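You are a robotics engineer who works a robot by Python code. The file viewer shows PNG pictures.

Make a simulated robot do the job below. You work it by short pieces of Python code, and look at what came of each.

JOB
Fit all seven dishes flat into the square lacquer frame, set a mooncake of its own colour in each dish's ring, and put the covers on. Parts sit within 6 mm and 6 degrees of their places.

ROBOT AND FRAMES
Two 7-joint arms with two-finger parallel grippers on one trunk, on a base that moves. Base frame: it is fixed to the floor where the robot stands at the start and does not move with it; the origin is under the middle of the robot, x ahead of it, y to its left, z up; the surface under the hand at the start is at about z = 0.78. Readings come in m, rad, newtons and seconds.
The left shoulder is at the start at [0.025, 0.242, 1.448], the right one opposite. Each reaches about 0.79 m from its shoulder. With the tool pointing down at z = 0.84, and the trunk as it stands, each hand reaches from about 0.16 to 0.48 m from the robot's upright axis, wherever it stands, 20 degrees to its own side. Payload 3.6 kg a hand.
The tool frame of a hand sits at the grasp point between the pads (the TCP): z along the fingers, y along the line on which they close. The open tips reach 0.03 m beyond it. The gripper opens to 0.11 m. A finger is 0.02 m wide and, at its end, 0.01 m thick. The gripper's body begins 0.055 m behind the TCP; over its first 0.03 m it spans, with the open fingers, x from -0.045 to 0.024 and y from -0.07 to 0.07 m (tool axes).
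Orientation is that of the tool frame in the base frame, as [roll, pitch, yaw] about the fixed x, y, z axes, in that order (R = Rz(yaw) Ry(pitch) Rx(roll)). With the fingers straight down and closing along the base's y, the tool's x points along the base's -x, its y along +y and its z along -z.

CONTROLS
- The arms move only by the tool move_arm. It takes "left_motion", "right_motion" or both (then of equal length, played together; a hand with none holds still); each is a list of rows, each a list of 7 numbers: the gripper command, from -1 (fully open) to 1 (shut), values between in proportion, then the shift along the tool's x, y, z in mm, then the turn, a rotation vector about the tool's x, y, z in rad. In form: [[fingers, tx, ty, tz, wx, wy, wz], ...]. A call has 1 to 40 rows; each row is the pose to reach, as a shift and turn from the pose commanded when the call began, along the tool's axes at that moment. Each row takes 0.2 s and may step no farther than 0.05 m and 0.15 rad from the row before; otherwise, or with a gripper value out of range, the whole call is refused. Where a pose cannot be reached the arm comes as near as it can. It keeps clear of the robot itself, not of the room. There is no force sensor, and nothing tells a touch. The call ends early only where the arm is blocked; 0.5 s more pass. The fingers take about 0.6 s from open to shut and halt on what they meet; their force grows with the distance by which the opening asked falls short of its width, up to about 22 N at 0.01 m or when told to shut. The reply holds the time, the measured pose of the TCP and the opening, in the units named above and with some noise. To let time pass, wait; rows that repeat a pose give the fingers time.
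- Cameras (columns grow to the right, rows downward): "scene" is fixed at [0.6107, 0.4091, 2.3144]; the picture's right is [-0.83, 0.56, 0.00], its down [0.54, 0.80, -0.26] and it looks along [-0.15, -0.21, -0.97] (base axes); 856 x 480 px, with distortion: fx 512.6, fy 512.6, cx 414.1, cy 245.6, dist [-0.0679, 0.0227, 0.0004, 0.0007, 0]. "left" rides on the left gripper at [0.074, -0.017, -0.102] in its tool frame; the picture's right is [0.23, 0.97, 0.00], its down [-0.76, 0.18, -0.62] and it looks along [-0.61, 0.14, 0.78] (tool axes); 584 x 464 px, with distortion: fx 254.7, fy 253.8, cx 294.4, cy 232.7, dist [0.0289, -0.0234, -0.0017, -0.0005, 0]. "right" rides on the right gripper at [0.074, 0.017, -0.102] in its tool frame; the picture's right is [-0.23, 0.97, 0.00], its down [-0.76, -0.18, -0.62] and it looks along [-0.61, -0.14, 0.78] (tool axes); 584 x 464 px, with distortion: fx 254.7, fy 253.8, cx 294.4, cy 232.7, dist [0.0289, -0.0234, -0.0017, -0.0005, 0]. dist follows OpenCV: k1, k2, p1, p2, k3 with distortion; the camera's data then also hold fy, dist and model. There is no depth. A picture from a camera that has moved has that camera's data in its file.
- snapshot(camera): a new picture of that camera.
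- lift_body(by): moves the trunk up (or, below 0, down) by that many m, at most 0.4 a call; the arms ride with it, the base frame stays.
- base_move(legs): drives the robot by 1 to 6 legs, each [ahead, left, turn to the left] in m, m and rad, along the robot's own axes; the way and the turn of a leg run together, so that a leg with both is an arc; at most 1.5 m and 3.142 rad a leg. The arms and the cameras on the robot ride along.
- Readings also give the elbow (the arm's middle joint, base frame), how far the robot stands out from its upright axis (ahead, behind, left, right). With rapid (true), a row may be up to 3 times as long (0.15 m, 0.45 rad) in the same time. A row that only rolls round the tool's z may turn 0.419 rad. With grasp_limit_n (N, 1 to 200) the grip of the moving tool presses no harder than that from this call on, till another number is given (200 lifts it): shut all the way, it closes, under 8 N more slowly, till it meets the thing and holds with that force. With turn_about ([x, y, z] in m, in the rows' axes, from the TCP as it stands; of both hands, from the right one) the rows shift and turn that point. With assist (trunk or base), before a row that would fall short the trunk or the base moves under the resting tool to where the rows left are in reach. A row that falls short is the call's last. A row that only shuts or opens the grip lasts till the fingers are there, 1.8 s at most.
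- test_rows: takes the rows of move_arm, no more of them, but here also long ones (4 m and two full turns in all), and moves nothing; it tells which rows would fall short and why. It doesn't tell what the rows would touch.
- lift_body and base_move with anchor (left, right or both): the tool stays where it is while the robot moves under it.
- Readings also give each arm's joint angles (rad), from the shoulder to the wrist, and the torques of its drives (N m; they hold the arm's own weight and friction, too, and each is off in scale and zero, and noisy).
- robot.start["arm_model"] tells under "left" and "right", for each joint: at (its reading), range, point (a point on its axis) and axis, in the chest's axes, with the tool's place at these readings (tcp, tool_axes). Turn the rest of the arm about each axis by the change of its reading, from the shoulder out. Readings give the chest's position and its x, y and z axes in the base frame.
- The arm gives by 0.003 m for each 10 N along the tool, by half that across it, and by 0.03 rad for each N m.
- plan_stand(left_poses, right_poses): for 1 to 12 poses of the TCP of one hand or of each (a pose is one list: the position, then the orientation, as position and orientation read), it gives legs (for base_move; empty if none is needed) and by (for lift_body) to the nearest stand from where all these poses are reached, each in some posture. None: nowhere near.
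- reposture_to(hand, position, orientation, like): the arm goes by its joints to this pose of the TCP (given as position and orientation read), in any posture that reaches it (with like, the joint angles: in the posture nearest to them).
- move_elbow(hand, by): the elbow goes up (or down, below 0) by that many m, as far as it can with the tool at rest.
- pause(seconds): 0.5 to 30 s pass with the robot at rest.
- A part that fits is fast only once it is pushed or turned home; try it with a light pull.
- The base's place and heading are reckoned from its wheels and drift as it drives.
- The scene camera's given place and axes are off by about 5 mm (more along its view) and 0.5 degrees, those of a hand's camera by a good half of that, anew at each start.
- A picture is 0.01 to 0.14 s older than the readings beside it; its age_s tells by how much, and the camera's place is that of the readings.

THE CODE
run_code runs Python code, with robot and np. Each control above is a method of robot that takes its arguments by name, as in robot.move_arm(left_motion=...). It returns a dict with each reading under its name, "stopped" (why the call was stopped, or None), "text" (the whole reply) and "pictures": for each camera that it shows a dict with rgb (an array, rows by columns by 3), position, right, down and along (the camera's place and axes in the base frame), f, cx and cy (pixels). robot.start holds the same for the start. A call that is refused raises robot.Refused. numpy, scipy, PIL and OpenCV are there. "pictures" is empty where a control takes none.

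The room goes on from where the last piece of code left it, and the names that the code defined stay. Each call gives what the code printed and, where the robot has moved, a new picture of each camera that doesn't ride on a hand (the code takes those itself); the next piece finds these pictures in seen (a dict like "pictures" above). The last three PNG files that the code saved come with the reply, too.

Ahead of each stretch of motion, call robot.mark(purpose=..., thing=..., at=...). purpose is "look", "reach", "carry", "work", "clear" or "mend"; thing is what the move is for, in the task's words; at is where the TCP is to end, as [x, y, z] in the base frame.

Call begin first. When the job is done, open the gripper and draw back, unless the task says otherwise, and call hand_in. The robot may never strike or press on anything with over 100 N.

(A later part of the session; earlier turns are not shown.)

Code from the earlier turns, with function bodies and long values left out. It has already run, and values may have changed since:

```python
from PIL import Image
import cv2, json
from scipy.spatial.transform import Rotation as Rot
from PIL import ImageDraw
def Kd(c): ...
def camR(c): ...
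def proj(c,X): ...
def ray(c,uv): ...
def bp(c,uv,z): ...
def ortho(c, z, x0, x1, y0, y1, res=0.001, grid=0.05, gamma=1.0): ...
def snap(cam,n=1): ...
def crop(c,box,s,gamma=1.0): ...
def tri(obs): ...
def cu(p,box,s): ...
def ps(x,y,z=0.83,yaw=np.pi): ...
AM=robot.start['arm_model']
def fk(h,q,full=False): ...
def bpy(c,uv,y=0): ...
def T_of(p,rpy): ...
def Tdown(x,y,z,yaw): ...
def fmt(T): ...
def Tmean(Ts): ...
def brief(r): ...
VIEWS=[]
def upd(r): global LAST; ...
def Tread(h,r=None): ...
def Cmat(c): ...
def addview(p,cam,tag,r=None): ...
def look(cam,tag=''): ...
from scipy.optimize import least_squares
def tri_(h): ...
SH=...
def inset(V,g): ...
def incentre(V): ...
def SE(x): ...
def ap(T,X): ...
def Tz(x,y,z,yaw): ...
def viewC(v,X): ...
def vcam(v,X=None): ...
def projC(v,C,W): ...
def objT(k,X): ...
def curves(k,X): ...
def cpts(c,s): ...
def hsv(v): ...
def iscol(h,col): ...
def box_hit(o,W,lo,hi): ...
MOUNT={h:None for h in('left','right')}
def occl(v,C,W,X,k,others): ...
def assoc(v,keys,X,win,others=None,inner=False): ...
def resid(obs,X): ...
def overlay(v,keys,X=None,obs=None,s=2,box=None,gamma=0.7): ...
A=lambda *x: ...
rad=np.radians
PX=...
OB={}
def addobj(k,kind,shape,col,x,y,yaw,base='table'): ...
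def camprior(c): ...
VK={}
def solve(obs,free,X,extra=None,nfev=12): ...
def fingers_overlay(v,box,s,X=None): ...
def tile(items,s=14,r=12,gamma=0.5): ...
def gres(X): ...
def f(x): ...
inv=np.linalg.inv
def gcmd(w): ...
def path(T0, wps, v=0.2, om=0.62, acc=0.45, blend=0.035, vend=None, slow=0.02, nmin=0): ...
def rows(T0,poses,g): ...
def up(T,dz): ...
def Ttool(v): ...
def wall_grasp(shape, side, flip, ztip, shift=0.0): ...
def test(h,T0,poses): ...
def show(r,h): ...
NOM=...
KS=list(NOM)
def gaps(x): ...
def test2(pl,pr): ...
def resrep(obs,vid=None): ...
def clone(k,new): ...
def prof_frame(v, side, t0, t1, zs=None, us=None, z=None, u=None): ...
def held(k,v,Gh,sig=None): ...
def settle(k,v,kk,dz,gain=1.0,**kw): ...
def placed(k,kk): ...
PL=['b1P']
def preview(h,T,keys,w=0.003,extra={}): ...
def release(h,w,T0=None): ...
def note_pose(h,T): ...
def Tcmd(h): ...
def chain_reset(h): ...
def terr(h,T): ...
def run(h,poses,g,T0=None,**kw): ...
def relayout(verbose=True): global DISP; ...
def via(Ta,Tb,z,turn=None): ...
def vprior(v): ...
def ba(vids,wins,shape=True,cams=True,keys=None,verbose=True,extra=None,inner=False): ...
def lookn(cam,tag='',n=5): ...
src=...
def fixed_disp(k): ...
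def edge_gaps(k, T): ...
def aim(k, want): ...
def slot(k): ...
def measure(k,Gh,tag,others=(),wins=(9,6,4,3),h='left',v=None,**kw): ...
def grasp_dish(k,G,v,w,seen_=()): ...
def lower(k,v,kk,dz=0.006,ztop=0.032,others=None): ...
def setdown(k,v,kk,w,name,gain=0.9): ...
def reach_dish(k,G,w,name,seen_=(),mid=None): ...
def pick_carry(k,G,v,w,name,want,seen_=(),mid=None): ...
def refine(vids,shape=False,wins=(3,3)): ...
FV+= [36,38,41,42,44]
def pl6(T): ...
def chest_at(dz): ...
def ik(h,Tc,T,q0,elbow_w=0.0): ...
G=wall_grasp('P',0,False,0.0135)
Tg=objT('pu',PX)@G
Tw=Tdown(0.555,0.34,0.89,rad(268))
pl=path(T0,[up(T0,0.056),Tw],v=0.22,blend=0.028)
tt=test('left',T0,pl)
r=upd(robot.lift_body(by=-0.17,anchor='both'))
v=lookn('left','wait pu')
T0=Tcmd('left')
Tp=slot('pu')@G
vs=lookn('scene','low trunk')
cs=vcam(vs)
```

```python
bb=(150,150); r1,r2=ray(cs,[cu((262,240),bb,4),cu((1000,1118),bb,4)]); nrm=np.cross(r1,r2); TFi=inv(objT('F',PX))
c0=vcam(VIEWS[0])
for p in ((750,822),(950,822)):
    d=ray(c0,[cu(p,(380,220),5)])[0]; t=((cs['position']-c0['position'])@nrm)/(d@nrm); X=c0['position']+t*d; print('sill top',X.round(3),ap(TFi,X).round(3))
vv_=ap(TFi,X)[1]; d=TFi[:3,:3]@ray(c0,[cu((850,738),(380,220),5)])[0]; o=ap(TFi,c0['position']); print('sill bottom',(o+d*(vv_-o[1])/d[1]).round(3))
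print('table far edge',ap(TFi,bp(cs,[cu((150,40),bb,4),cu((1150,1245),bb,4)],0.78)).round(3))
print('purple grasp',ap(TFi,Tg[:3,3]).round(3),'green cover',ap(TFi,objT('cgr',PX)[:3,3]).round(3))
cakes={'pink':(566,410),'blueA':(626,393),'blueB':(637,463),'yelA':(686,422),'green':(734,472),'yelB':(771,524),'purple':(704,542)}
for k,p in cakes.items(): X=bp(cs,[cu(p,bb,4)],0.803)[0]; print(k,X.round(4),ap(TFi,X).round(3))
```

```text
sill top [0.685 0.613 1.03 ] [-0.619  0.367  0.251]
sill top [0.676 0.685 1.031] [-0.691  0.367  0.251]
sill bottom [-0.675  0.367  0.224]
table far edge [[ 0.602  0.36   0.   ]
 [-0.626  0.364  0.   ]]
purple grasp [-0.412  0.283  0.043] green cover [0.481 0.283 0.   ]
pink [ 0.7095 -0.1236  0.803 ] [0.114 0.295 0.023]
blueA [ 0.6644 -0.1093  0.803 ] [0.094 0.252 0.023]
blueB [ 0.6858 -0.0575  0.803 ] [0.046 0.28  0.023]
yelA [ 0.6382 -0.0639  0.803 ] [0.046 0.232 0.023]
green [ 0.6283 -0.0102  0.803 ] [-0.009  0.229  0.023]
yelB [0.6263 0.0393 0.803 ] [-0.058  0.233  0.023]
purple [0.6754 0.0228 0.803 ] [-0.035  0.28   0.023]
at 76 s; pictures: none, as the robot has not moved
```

```python
i=[v_['id'] for v_ in VIEWS if v_['tag']=='wait pu'][0]; VK[i]=['pu']; ba([i],[5,3],shape=False,cams=False,keys=['pu'])
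Tg=objT('pu',PX)@G; T0=Tcmd('left')
pl=path(T0,[up(Tg,0.036)],v=0.15); tt=test('left',T0,pl); print(tt); assert 'every' in tt
r=run('left',pl,gcmd(0.020),T0)
v=lookn('left','hover pu'); VK[v['id']]=['pu']; p0=PX['pu'].copy()
obs=ba([v['id']],[9,6,4,3],shape=False,cams=False,keys=['pu']); print('moved',((PX['pu']-p0)*[1000,1000,57.3]).round(1),fmt(Ttool(v)),fmt(Tg)); overlay(v,['pu'],obs=obs,gamma=0.5).save('left.png')
```

```text
view 45 left 115 med|r| 0.17 [-0.3  0.2 -0.3  0.1 -0.1 -0.1]
pu [659.6 401.3] -79.53 sd [0.8 0.8] 0.15
every row is in reach
t 77.8 stopped None ([629.3, 394.3, 857.2], [-179.97, -0.06, -79.3]) w 0.02 q [1.4, 0.7, -0.88, 1.05, 1.85, -2.18, 2.72] elbow [0.342, 0.426, 1.008] chest [0.0853, -0.0006, 1.0983]
    ["left joints allow a turn about the tool's z of: [5.76, -0.349]"]
view 47 left 88 med|r| 0.21 [ 0.2 -0.6  1.3  0.3  0.3  0.2]
pu [659.3 400.6] -79.46 sd [0.7 0.7] 0.11
moved [-0.3 -0.7  0.1] ([629.6, 393.9, 856.8], [-179.92, -0.09, -79.37]) ([628.8, 395.6, 823.2], [-180.0, 0.0, -79.53])
at 78 s; pictures: scene, left.png
```

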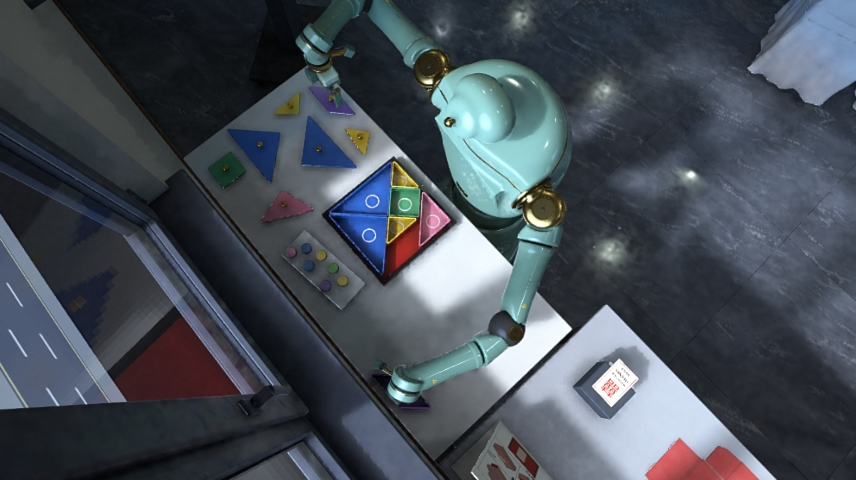

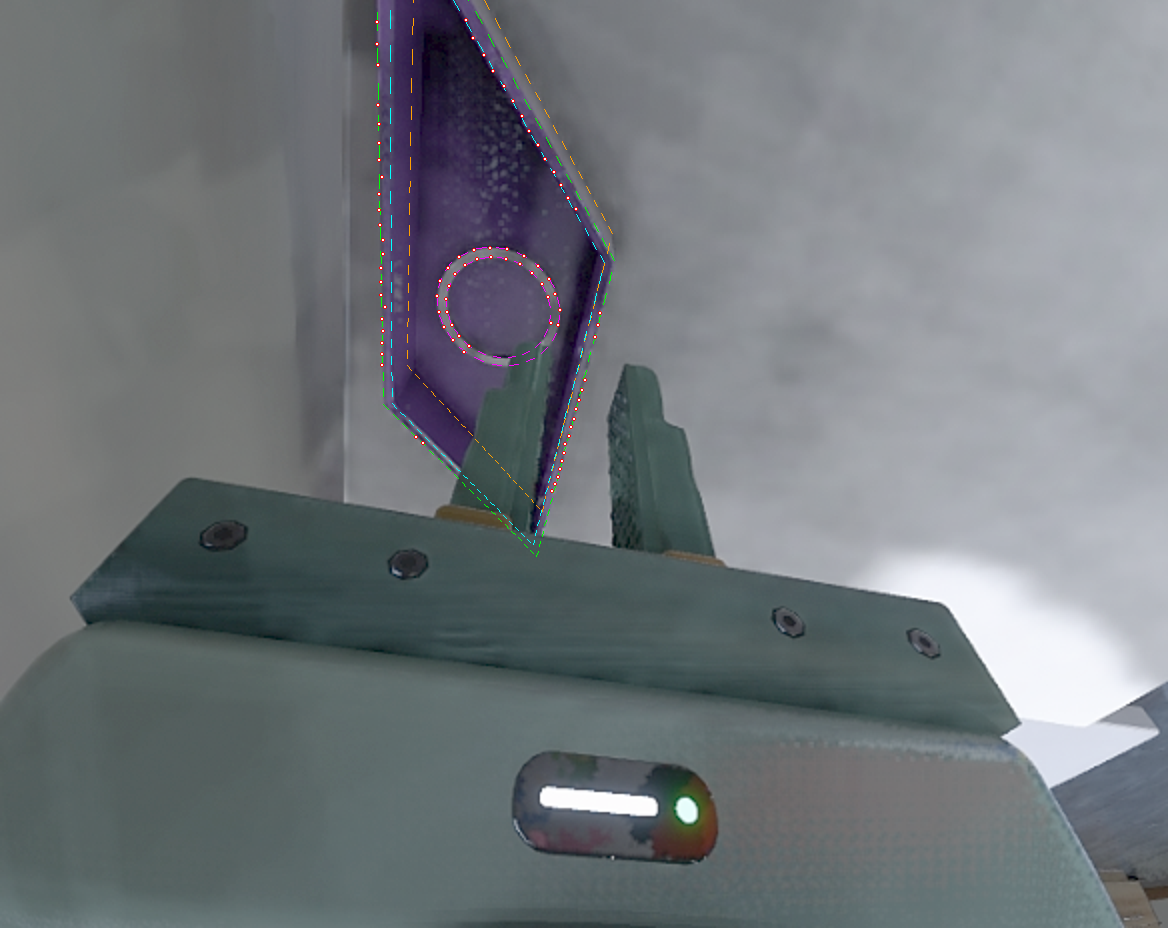

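```python
k='pu'; v,Gh,obs,r=grasp_dish(k,G,v,0.020); overlay(v,VK[v['id']],obs=obs,gamma=0.5).save('right.png')
assert 0.002<r['left_width']<0.005 and np.linalg.norm(Gh[:3,3]-G[:3,3])<0.004 and Gh[2,3]>0.0415
aim(k,3.3); Tp=slot(k)@Gh
robot.mark(purpose='carry',thing='purple dish',at=Tp[:3,3].tolist())
T0=Tcmd('left'); pl=path(T0,[up(T0,0.025),Tdown(0.555,0.30,0.893,rad(250)),up(Tp,0.060),up(Tp,0.036)],v=0.2,blend=0.028); tt=test('left',T0,pl); print(tt); assert 'every' in tt
r=run('left',pl,1,T0)
v,kk,obs=measure(k,Gh,'hover slot '+k,others=PL)
overlay(v,VK[v['id']],obs=obs,s=3,box=(0,0,584,330)).save('left.png')
```

```text
t 79.7 stopped None ([627.3, 396.1, 824.7], [-179.97, 0.06, -79.3]) w 0.0031 q [1.34, 0.69, -0.88, 1.03, 1.78, -2.09, 2.65] elbow [0.343, 0.428, 0.995] chest [0.0852, -0.0007, 1.0983]
    ["left joints allow a turn about the tool's z of: [5.585, -0.349]"]
view 48 left 76 med|r| 0.16 [ 0.3  0.2 -0.2  0.1  0.2  0.2]
pu_g [658.4 401.2] -79.39 sd [0.7 0.7] 0.12
48 ([627.6, 396.2, 825.1], [179.91, -0.0, -79.38]) ([628.6, 394.9, 823.2], [-180.0, 0.0, -79.46]) Gh ([-0.8, -31.2, 45.3], [179.91, -0.0, 0.01]) ([0.0, -31.3, 43.5], [180.0, 0.0, 0.0])
aim pu [-0.47 -0.46 -0.18] {'pk': [3.9, 3.5], 'b2': [3.8, 3.5], 'y2': [3.5, 2.7], 'wall-10': [3.3, 2.8]}
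every row is in reach
t 83.4 stopped None ([420.4, 84.5, 872.5], [179.85, -0.34, -172.52]) w 0.003 q [1.45, 0.49, -1.29, 2.08, 2.18, -2.29, 2.48] elbow [0.377, 0.364, 0.999] chest [0.0864, -0.0004, 1.0993]
    ["left joints allow a turn about the tool's z of: [5.76, -0.698]"]
view 49 n 280 med 0.26 corr [ 1.1  0.3 -1.  -1.3  0.8  0.2] tool ([419.6, 85.7, 873.1], [179.71, -0.44, -172.54]) [('F', 'top', 3, 20), ('b1P', 'top', 1, 9), ('b1P', 'top', 2, 3), ('b1P', 'in', 1, 6), ('b1P', 'in', 2, 2), ('b2P', 'top', 1, 14), ('b2P', 'top', 2, 10), ('b2P', 'in', 1, 14), ('b2P', 'ro', 0, 24), ('b2P', 'ri', 0, 24), ('grP', 'top', 1, 3), ('grP', 'top', 2, 6), ('grP', 'in', 2, 4), ('y2P', 'top', 1, 7), ('y2P', 'top', 2, 16), ('y2P', 'ro', 0, 13), ('y2P', 'ri', 0, 13), ('pkP', 'top', 0, 2), ('pkP', 'top', 1, 9)]
  off slot (local) ([-0.7, 0.6, 35.3], [0.12, -0.78, 0.34])  uv [ 0.6  0.7 35.3] inhand ([-0.4, -31.0, 46.2], [179.59, 0.34, -0.22])
  gaps {'pk': [4.9, 5.0], 'b2': [2.9, 3.1], 'y2': [2.3, 2.2], 'wall-10': [3.3, 3.7]}
   ('track err', [0.2, -0.1, 0.0, 1.8, 6.5, 0.3])
at 83 s; pictures: scene, right.png, left.png
```

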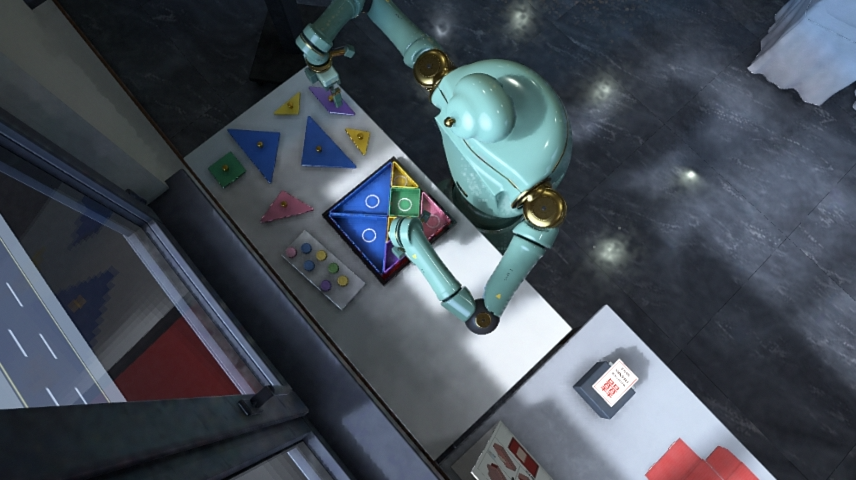

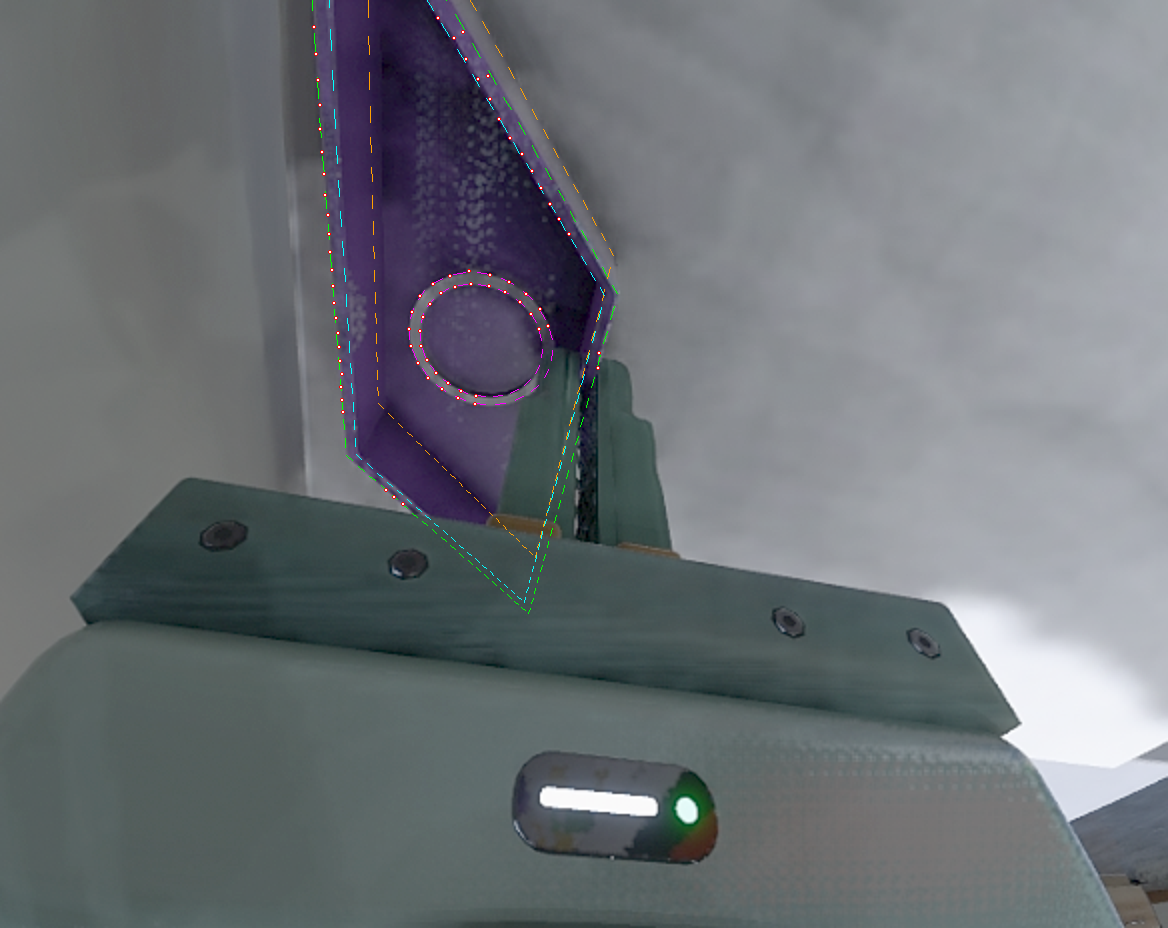

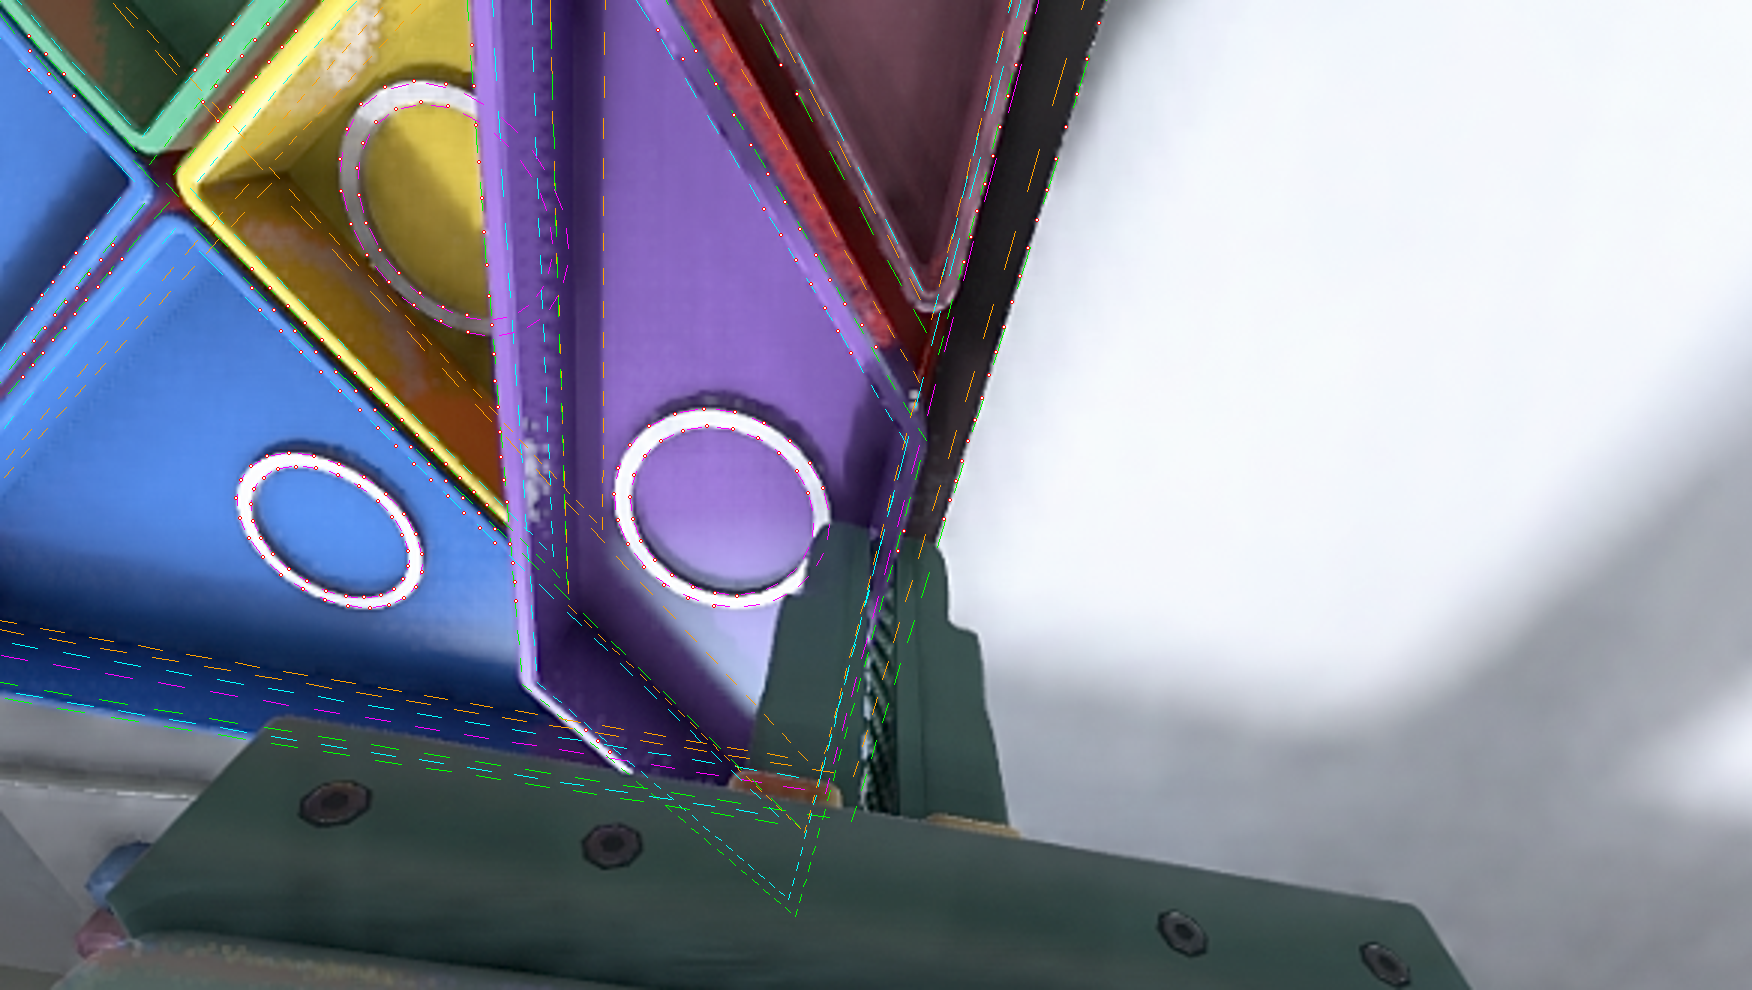

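```python
v,kk=lower('pu',v,kk)
D=inv(slot('pu'))@objT(kk,PX); assert np.linalg.norm(D[:2,3])<0.0025 and abs(D[2,3]-0.006)<0.003
v,kk=setdown('pu',v,kk,0.020,'purple dish')
```

```text
t 84.7 stopped None ([417.3, 86.4, 844.4], [179.91, 0.74, -173.15]) w 0.003 q [1.35, 0.49, -1.28, 2.09, 2.07, -2.3, 2.46] elbow [0.369, 0.366, 0.973] chest [0.0864, -0.0007, 1.098]
    ["left joints allow a turn about the tool's z of: [5.76, -0.698]"]
view 50 n 291 med 0.27 corr [-0.   0.  -0.6 -0.   0.7  0.3] tool ([417.3, 87.2, 844.3], [179.88, 0.63, -173.03]) [('F', 'top', 3, 16), ('b2P', 'top', 1, 18), ('b2P', 'in', 1, 13), ('b2P', 'ro', 0, 24), ('b2P', 'ri', 0, 24), ('grP', 'top', 2, 6), ('grP', 'in', 2, 5), ('y2P', 'top', 0, 15), ('y2P', 'top', 1, 8), ('y2P', 'top', 2, 18), ('y2P', 'in', 0, 21), ('y2P', 'ro', 0, 17), ('y2P', 'ri', 0, 17), ('pkP', 'top', 1, 9)]
  off slot (local) ([0.9, -1.0, 6.8], [0.4, 0.13, -0.3])  uv [-1.  -0.9  6.8] inhand ([-0.2, -30.9, 46.0], [179.48, 0.5, -0.07])
  gaps {'pk': [2.5, 1.7], 'b2': [5.1, 4.5], 'y2': [5.0, 3.5], 'wall-10': [2.7, 1.6]}
   ('track err', [-0.7, 0.8, 0.2, -2.0, 0.7, -1.3])
t 85.4 stopped None ([419.6, 86.1, 839.0], [179.79, 0.52, -172.46]) w 0.003 q [1.34, 0.49, -1.28, 2.08, 2.05, -2.29, 2.45] elbow [0.367, 0.362, 0.971] chest [0.0865, -0.0007, 1.098]
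    ["left joints allow a turn about the tool's z of: [5.76, -0.698]"]
view 51 n 312 med 0.32 corr [-0.2 -0.6 -0.8  0.9  0.7  2.1] tool ([419.0, 86.3, 838.3], [179.69, 0.32, -172.42]) [('F', 'top', 3, 17), ('b2P', 'top', 0, 7), ('b2P', 'top', 1, 24), ('b2P', 'in', 1, 16), ('b2P', 'ro', 0, 24), ('b2P', 'ri', 0, 24), ('grP', 'top', 2, 4), ('grP', 'in', 2, 3), ('y2P', 'top', 0, 22), ('y2P', 'top', 1, 7), ('y2P', 'top', 2, 18), ('y2P', 'in', 0, 19), ('y2P', 'ro', 0, 17), ('y2P', 'ri', 0, 17), ('pkP', 'top', 0, 3), ('pkP', 'top', 1, 8)]
  off slot (local) ([-0.8, -0.1, 0.7], [0.26, -0.3, 0.24])  uv [-0.1  0.8  0.7] inhand ([-0.1, -30.9, 46.0], [179.43, 0.62, 0.0])
  gaps {'pk': [4.4, 4.4], 'b2': [3.3, 3.4], 'y2': [3.1, 2.8], 'wall-10': [2.8, 2.9]}
   ('track err', [-0.0, 1.0, 0.3, -5.1, 3.1, 3.9])
t 86.2 stopped None ([419.5, 86.2, 838.9], [179.39, 0.69, -172.52]) w 0.0202 q [1.35, 0.49, -1.29, 2.08, 2.05, -2.29, 2.46] elbow [0.366, 0.363, 0.971] chest [0.0864, -0.0008, 1.098]
    ["left joints allow a turn about the tool's z of: [5.76, -0.698]"]
view 52 left 304 med|r| 0.29 [ 0.4  1.1 -0.2  0.8  2.3  2.6]
puP [422.8  55.6] -172.27 sd [0.1 0.1] 0.1
final pu [-0.7  0.4] {'pk': [4.4, 4.5], 'b2': [3.4, 3.7], 'y2': [3.1, 3.0], 'wall-10': [2.4, 2.8]}
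at 86 s; pictures: scene, left.png
```

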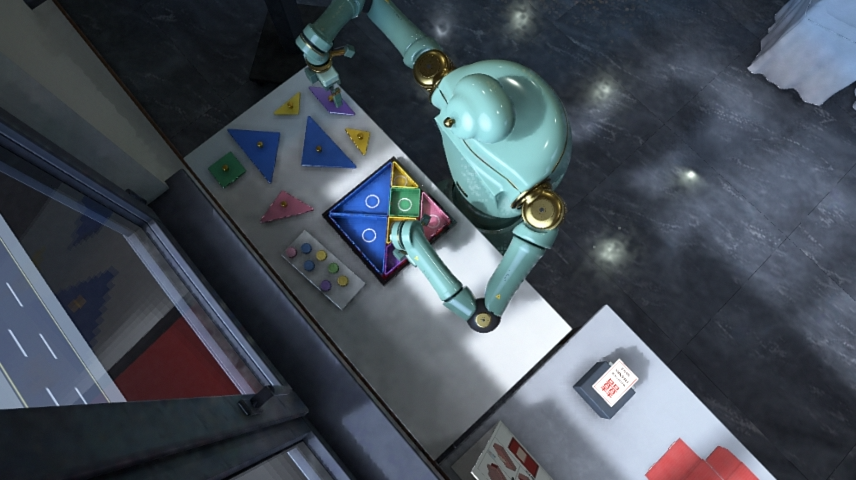

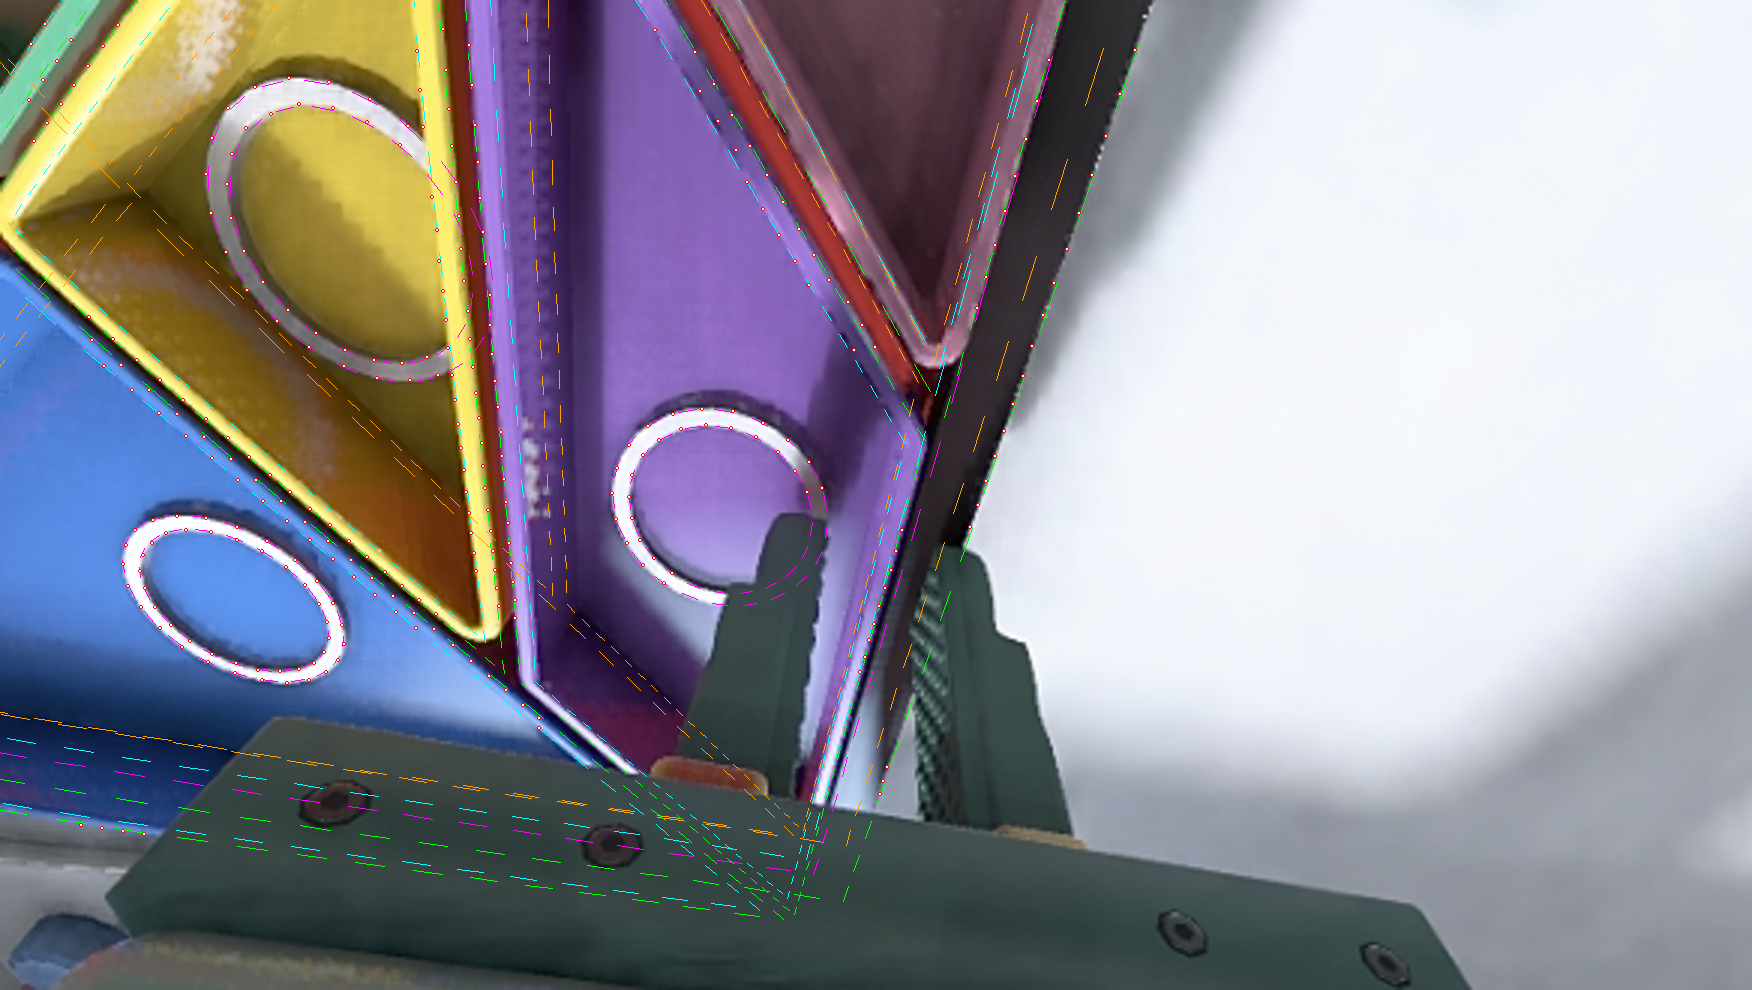

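```python
src=src.replace("    elif o['kind']=='cover':\n","    elif o['kind']=='cake':\n        out['ct',0]=('circ',np.array([0,0,X['kh'][0]]),X['kr'][0]); out['cb',0]=('circ',np.zeros(3),X['kr'][0])\n    elif o['kind']=='cover':\n")
src=src.replace("{'table':0,","{'table':0,'tray':X['tz'][0],'ring':X['fb'][0]+X['df'][0],")
src=src.replace("s=np.arange(24)/24; W=ap(T,cpts(c,s)); Wt=ap(T,cpts(c,s+1e-3)); Wn=ap(T,cpts((c[0],c[1],c[2]+(1e-3 if nm=='ro' else -1e-3)),s))",
"""s=np.arange(24)/24
                if nm in('ct','cb'):
                    s=np.arange(48)/48; Wl=cpts(c,s); dd_=cl[:2]-Wl[:,:2]; fc_=(dd_*Wl[:,:2]).sum(1)/c[2]/np.linalg.norm(dd_,axis=1); s=s[fc_<-0.05] if nm=='ct' else s[fc_>0.05]
                    if len(s)==0: continue
                W=ap(T,cpts(c,s)); Wt=ap(T,cpts(c,s+1e-3)); Wn=ap(T,cpts((c[0],c[1],c[2]+(1e-3 if nm!='ri' else -1e-3)),s))""")
src=src.replace("            if c[0]=='circ':\n                Wl=cpts(c,s); D=Wl-cl","            if nm in('ro','ri'):\n                Wl=cpts(c,s); D=Wl-cl")
src=src.replace("if c[0]=='circ': sc=-g.min(2)","if nm in('ro','ri'): sc=-g.min(2)")
src=src.replace("if nm=='in' or (nm=='top' and outside): sc=","if c[0]=='line' and (nm=='in' or (nm=='top' and outside)): sc=")
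src=src.replace("        if oj['kind'] not in('dish','cover') or j==k: continue\n","""        if oj['kind']=='cake' and j!=k:
            for zz in(0,0.5,1):
                t=(X['kh'][0]*zz-o[2])/D[:,2]; Q=o+t[:,None]*D; bad|=(t<1)&(np.linalg.norm(Q[:,:2],axis=1)<X['kr'][0]+0.0015)
        if oj['kind'] not in('dish','cover') or j==k: continue
""")
src=src.replace("            if c[0]=='line' and o['kind']!='frame':","            if o['kind']=='cake':\n                q=np.round(pm-2.0*n).astype(int); hh=Hh[q[:,1],q[:,0]].copy(); hh[:,1]*=1.5; good&=iscol(hh,o['col'])\n            if c[0]=='line' and o['kind']!='frame':")
exec(src)
PX.update(kh=A(0.017),kr=A(0.0165),tz=A(0.006),df=A(0.0035))
for k,p in cakes.items():
    X=bp(cs,[cu(p,bb,4)],0.80)[0]; addobj('k'+k,'cake',None,{'yel':'yellow','blu':'blue','pin':'pink','gre':'green','pur':'purple'}[k[:3]],X[0],X[1],0,'tray')
KK=['k'+k for k in cakes]
im=Image.new('RGB',(1600,1200))
im.paste(overlay(VIEWS[16],KK,s=6,box=(0,150,130,270),gamma=0.6),(0,0)); im.paste(overlay(VIEWS[0],KK,s=5,box=(60,160,220,240),gamma=0.6),(800,0))
im.paste(overlay(VIEWS[7],KK,s=6,box=(490,200,584,280),gamma=0.6),(800,420)); im.paste(overlay(VIEWS[17],KK,s=4,box=(0,160,130,280),gamma=0.6),(0,720)); im.paste(overlay(VIEWS[10],KK,s=6,box=(0,240,60,290),gamma=0.6),(800,900))
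im.save('left.png')
```

```text
at 86 s; pictures: left.png
```

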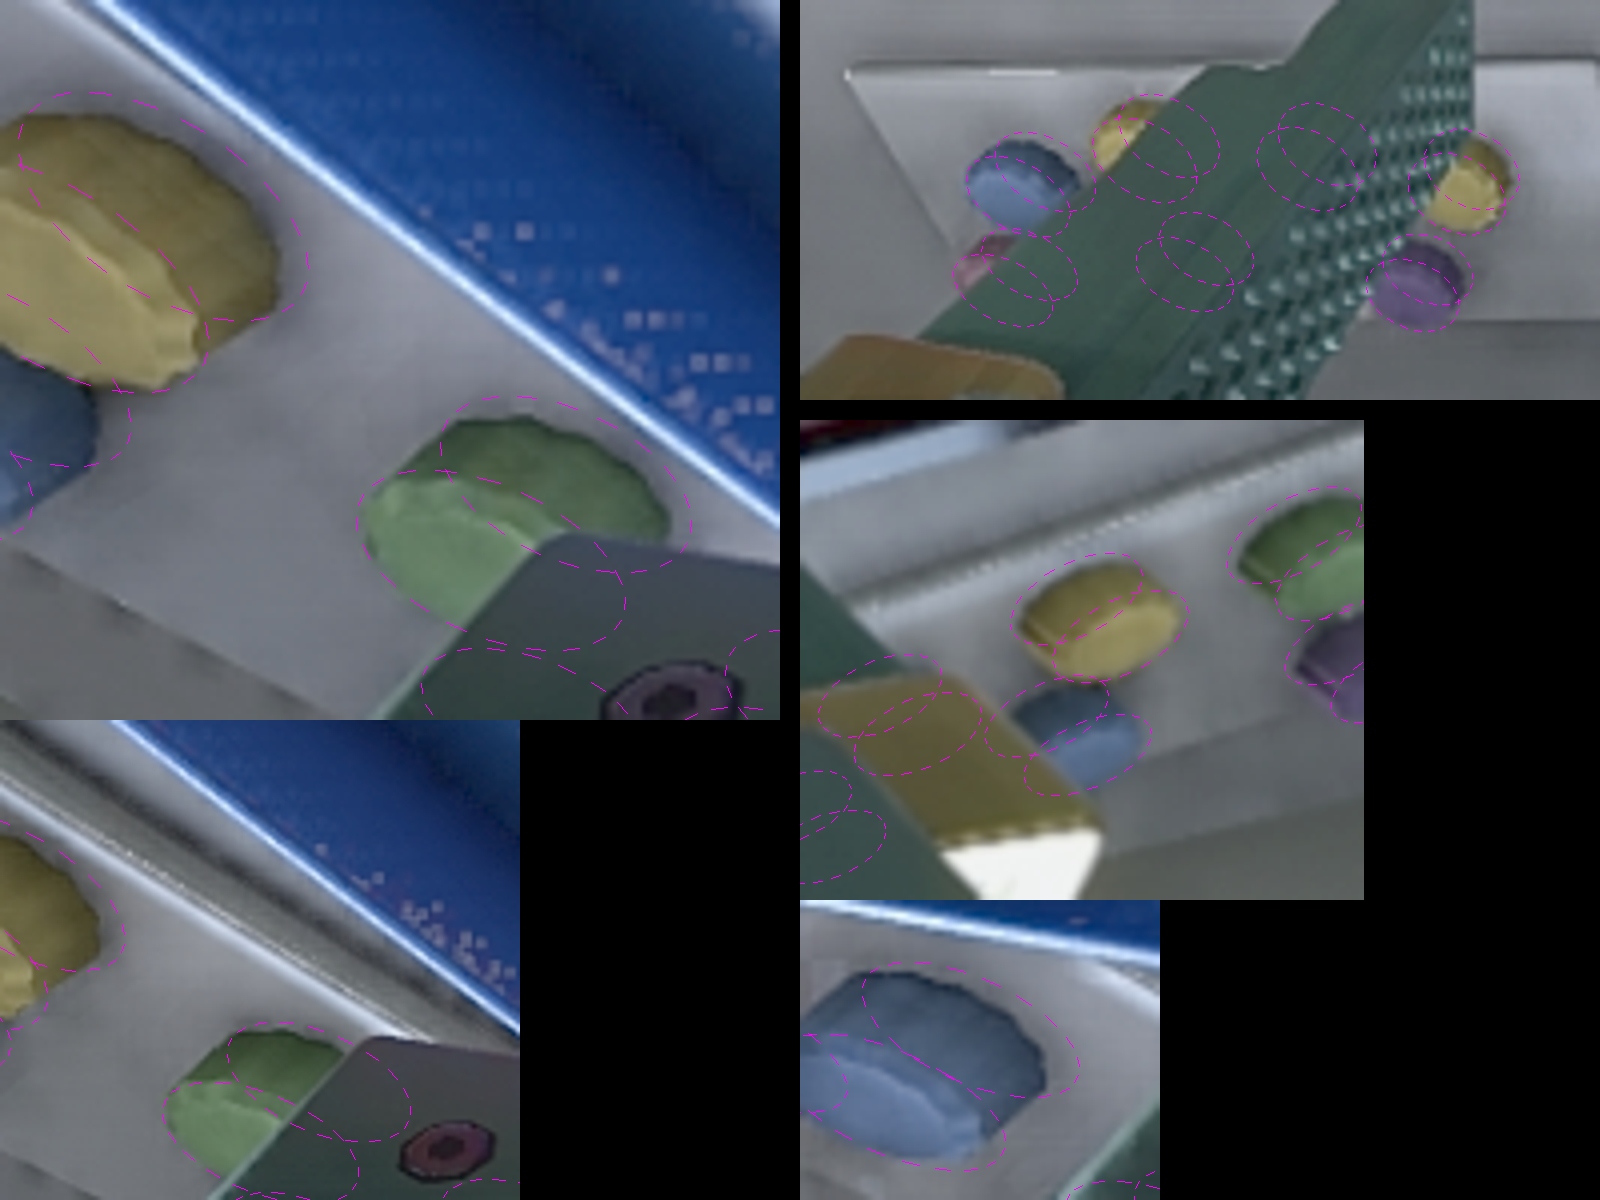

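```python
def cakefit(vids,wins,keys,shape=True,base=None):
    for win in wins:
        obs=[]
        for i in vids:
            v_=VIEWS[i]; oth=[k for k in VK.get(i,[]) if OB[k]['kind']=='dish']+keys
            obs+=assoc(v_,keys,PX,win if v_['cam']!='scene' else 2,others=oth)
        free={k:(None,A(.01,.01,1e-4)) for k in set(o['k'] for o in obs)}
        if shape: free.update(kh=(0.015,.003),kr=(0.016,.002),tz=(0.008,.002))
        sd=solve(obs,free,PX,nfev=5)
    for n in free: print(n,(PX[n]*1000).round(1),(sd[n]*1000).round(1))
    return obs
PX['tz']=A(0.008); PX['kh']=A(0.015); PX['kr']=A(0.016)
obs=cakefit([0,7,10,16,17,19,2,46],[5,4,3],KK)
im=Image.new('RGB',(1600,1200))
im.paste(overlay(VIEWS[16],KK,obs=obs,s=6,box=(0,150,130,270),gamma=0.6),(0,0)); im.paste(overlay(VIEWS[0],KK,obs=obs,s=5,box=(60,160,220,240),gamma=0.6),(800,0))
im.paste(overlay(VIEWS[7],KK,obs=obs,s=6,box=(490,200,584,280),gamma=0.6),(800,420)); im.paste(overlay(VIEWS[46],KK,obs=obs,s=6,box=(275,230,365,310),gamma=0.6),(0,720)); im.paste(overlay(VIEWS[10],KK,obs=obs,s=6,box=(0,240,60,290),gamma=0.6),(800,900))
im.save('left.png')
def ringT(k):
    c=incentre(SH[OB[k]['shape']]*PX['a'][0]); return objT(k+'P',PX)@Tz(c[0],c[1],PX['df'][0],0)
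for k in KS: print(k,fmt(ringT(k)))
T0=Tcmd('left')
for yp in (7.5,97.5,187.5):
  for yq in (7.5,187.5):
    c=objT('kyelB',PX)[:3,3]; Tg=Tdown(c[0],c[1],c[2]+0.035,rad(yp)); c=ringT('y1')[:3,3]; Tp=Tdown(c[0],c[1],c[2]+0.035,rad(yq))
    print(yp,yq,test('left',T0,[up(T0,.05),via(T0,Tg,0.88,-1),up(Tg,.035),Tg,up(Tg,.06),via(Tg,Tp,0.89),up(Tp,.04),Tp])[:220])
```

```text
kyelA [636.7 -65.8   0. ] [0.2 0.1 0.1]
kpurple [674.4  20.5   0. ] [0.3 0.2 0.1]
kpink [ 713.5 -128.2   -0. ] [0.4 0.4 0.1]
kblueA [ 663.5 -113.1   -0. ] [0.3 0.2 0.1]
kyelB [623.9  37.8   0. ] [0.3 0.2 0.1]
kblueB [684.9 -59.6   0. ] [0.3 0.2 0.1]
kgreen [626.9 -13.2  -0. ] [0.3 0.7 0.1]
kh [15.2] [0.2]
kr [15.4] [0.1]
tz [9.4] [0.2]
b1 ([414.0, -126.8, 795.2], [0.0, 0.0, 7.7])
b2 ([482.2, -38.7, 795.2], [0.0, 0.0, 97.52])
pk ([294.4, 34.6, 795.2], [0.0, 0.0, 52.62])
y1 ([304.7, -132.1, 795.2], [0.0, 0.0, -82.83])
gr ([335.4, -60.5, 795.2], [0.0, 0.0, -37.02])
y2 ([397.6, -11.1, 795.2], [0.0, 0.0, -172.27])
pu ([422.8, 55.6, 795.2], [0.0, 0.0, -172.27])
7.5 7.5 every row is in reach
7.5 187.5 every row is in reach
97.5 7.5 every row is in reach
97.5 187.5 every row is in reach
187.5 7.5 every row is in reach
187.5 187.5 every row is in reach
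at 86 s; pictures: scene, left.png
```

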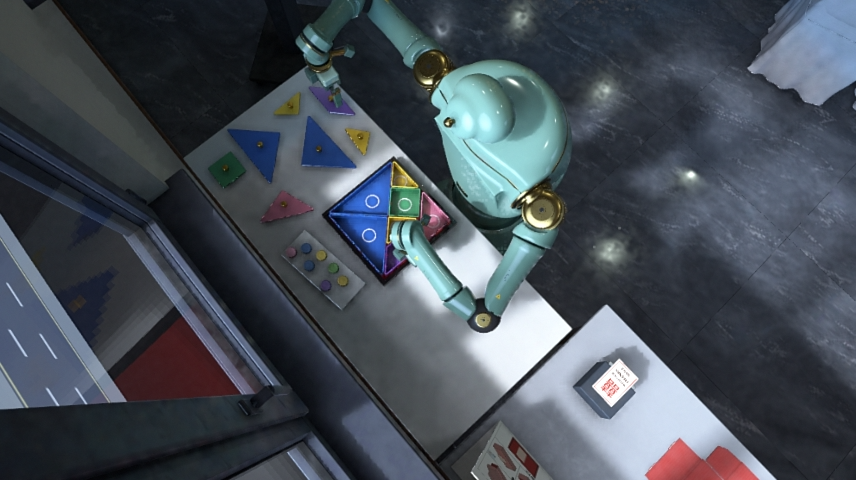

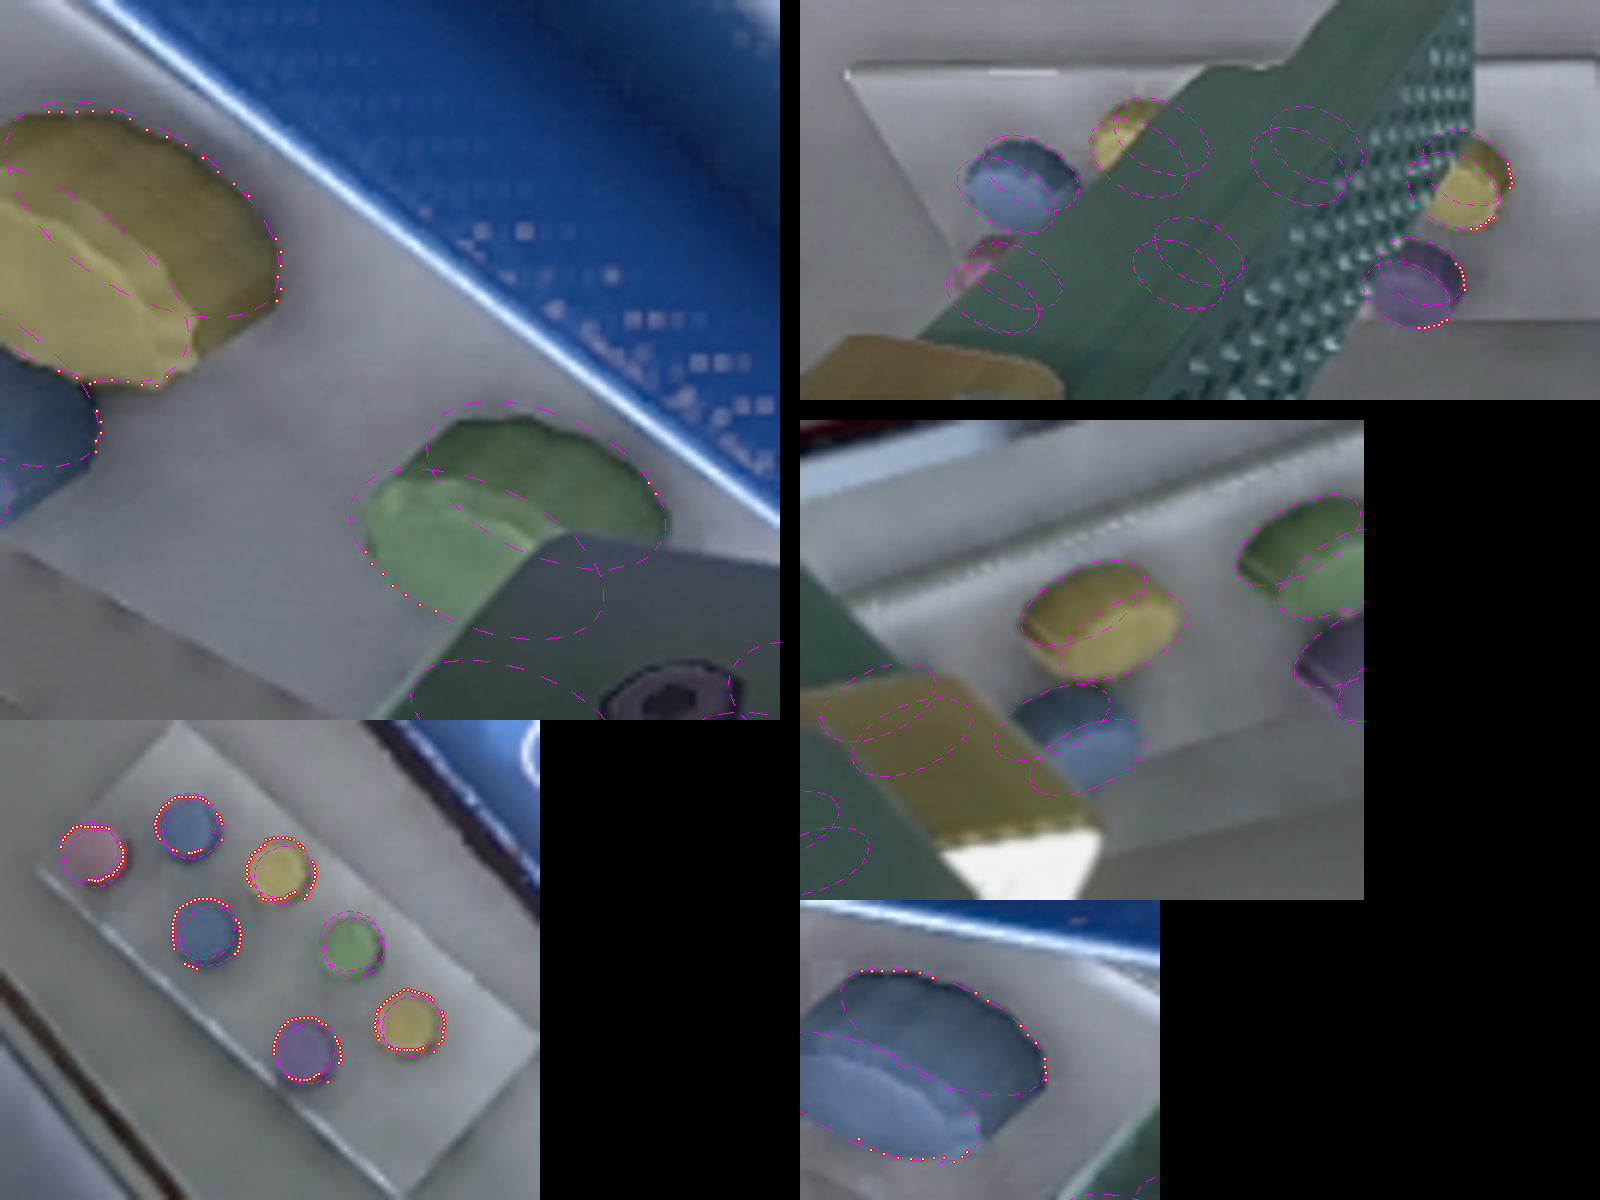

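```python
def toolplane(v,x,y0,y1,z0,z1,res=0.0001,gamma=0.5):
    h=v['cam']; Mc=MOUNT[h]@SE(PX['cam_'+h]); ys=np.arange(y0,y1,res); zs=np.arange(z0,z1,res); Y,Z=np.meshgrid(ys,zs)
    uv=projC(v,Mc,np.stack([np.full(Y.size,x),Y.ravel(),Z.ravel()],1)).reshape(Y.shape+(2,)).astype(np.float32)
    im=Image.fromarray((255*(cv2.remap(np.ascontiguousarray(v['rgb']),uv[...,0],uv[...,1],cv2.INTER_CUBIC)/255.)**gamma).astype(np.uint8)); d=ImageDraw.Draw(im,'RGBA')
    for y in np.arange(np.ceil(y0/.005)*.005,y1,.005): q=(y-y0)/res; d.line([(q,0),(q,im.height)],fill=(255,255,0,70)); d.text((q+2,2),'%.0f'%(y*1000),fill='yellow')
    for z in np.arange(np.ceil(z0/.005)*.005,z1,.005): q=(z-z0)/res; d.line([(0,q),(im.width,q)],fill=(255,255,0,70)); d.text((2,q+2),'%.0f'%(z*1000),fill='yellow')
    return im
im=Image.new('RGB',(1500,800)); im.paste(toolplane(VIEWS[45],0.0096,-0.035,0.035,-0.04,0.04),(0,0)); im.paste(toolplane(VIEWS[1],0.0096,0.03,0.1,-0.04,0.04),(750,0)); im.save('left.png')
```

```text
at 86 s; pictures: left.png
```

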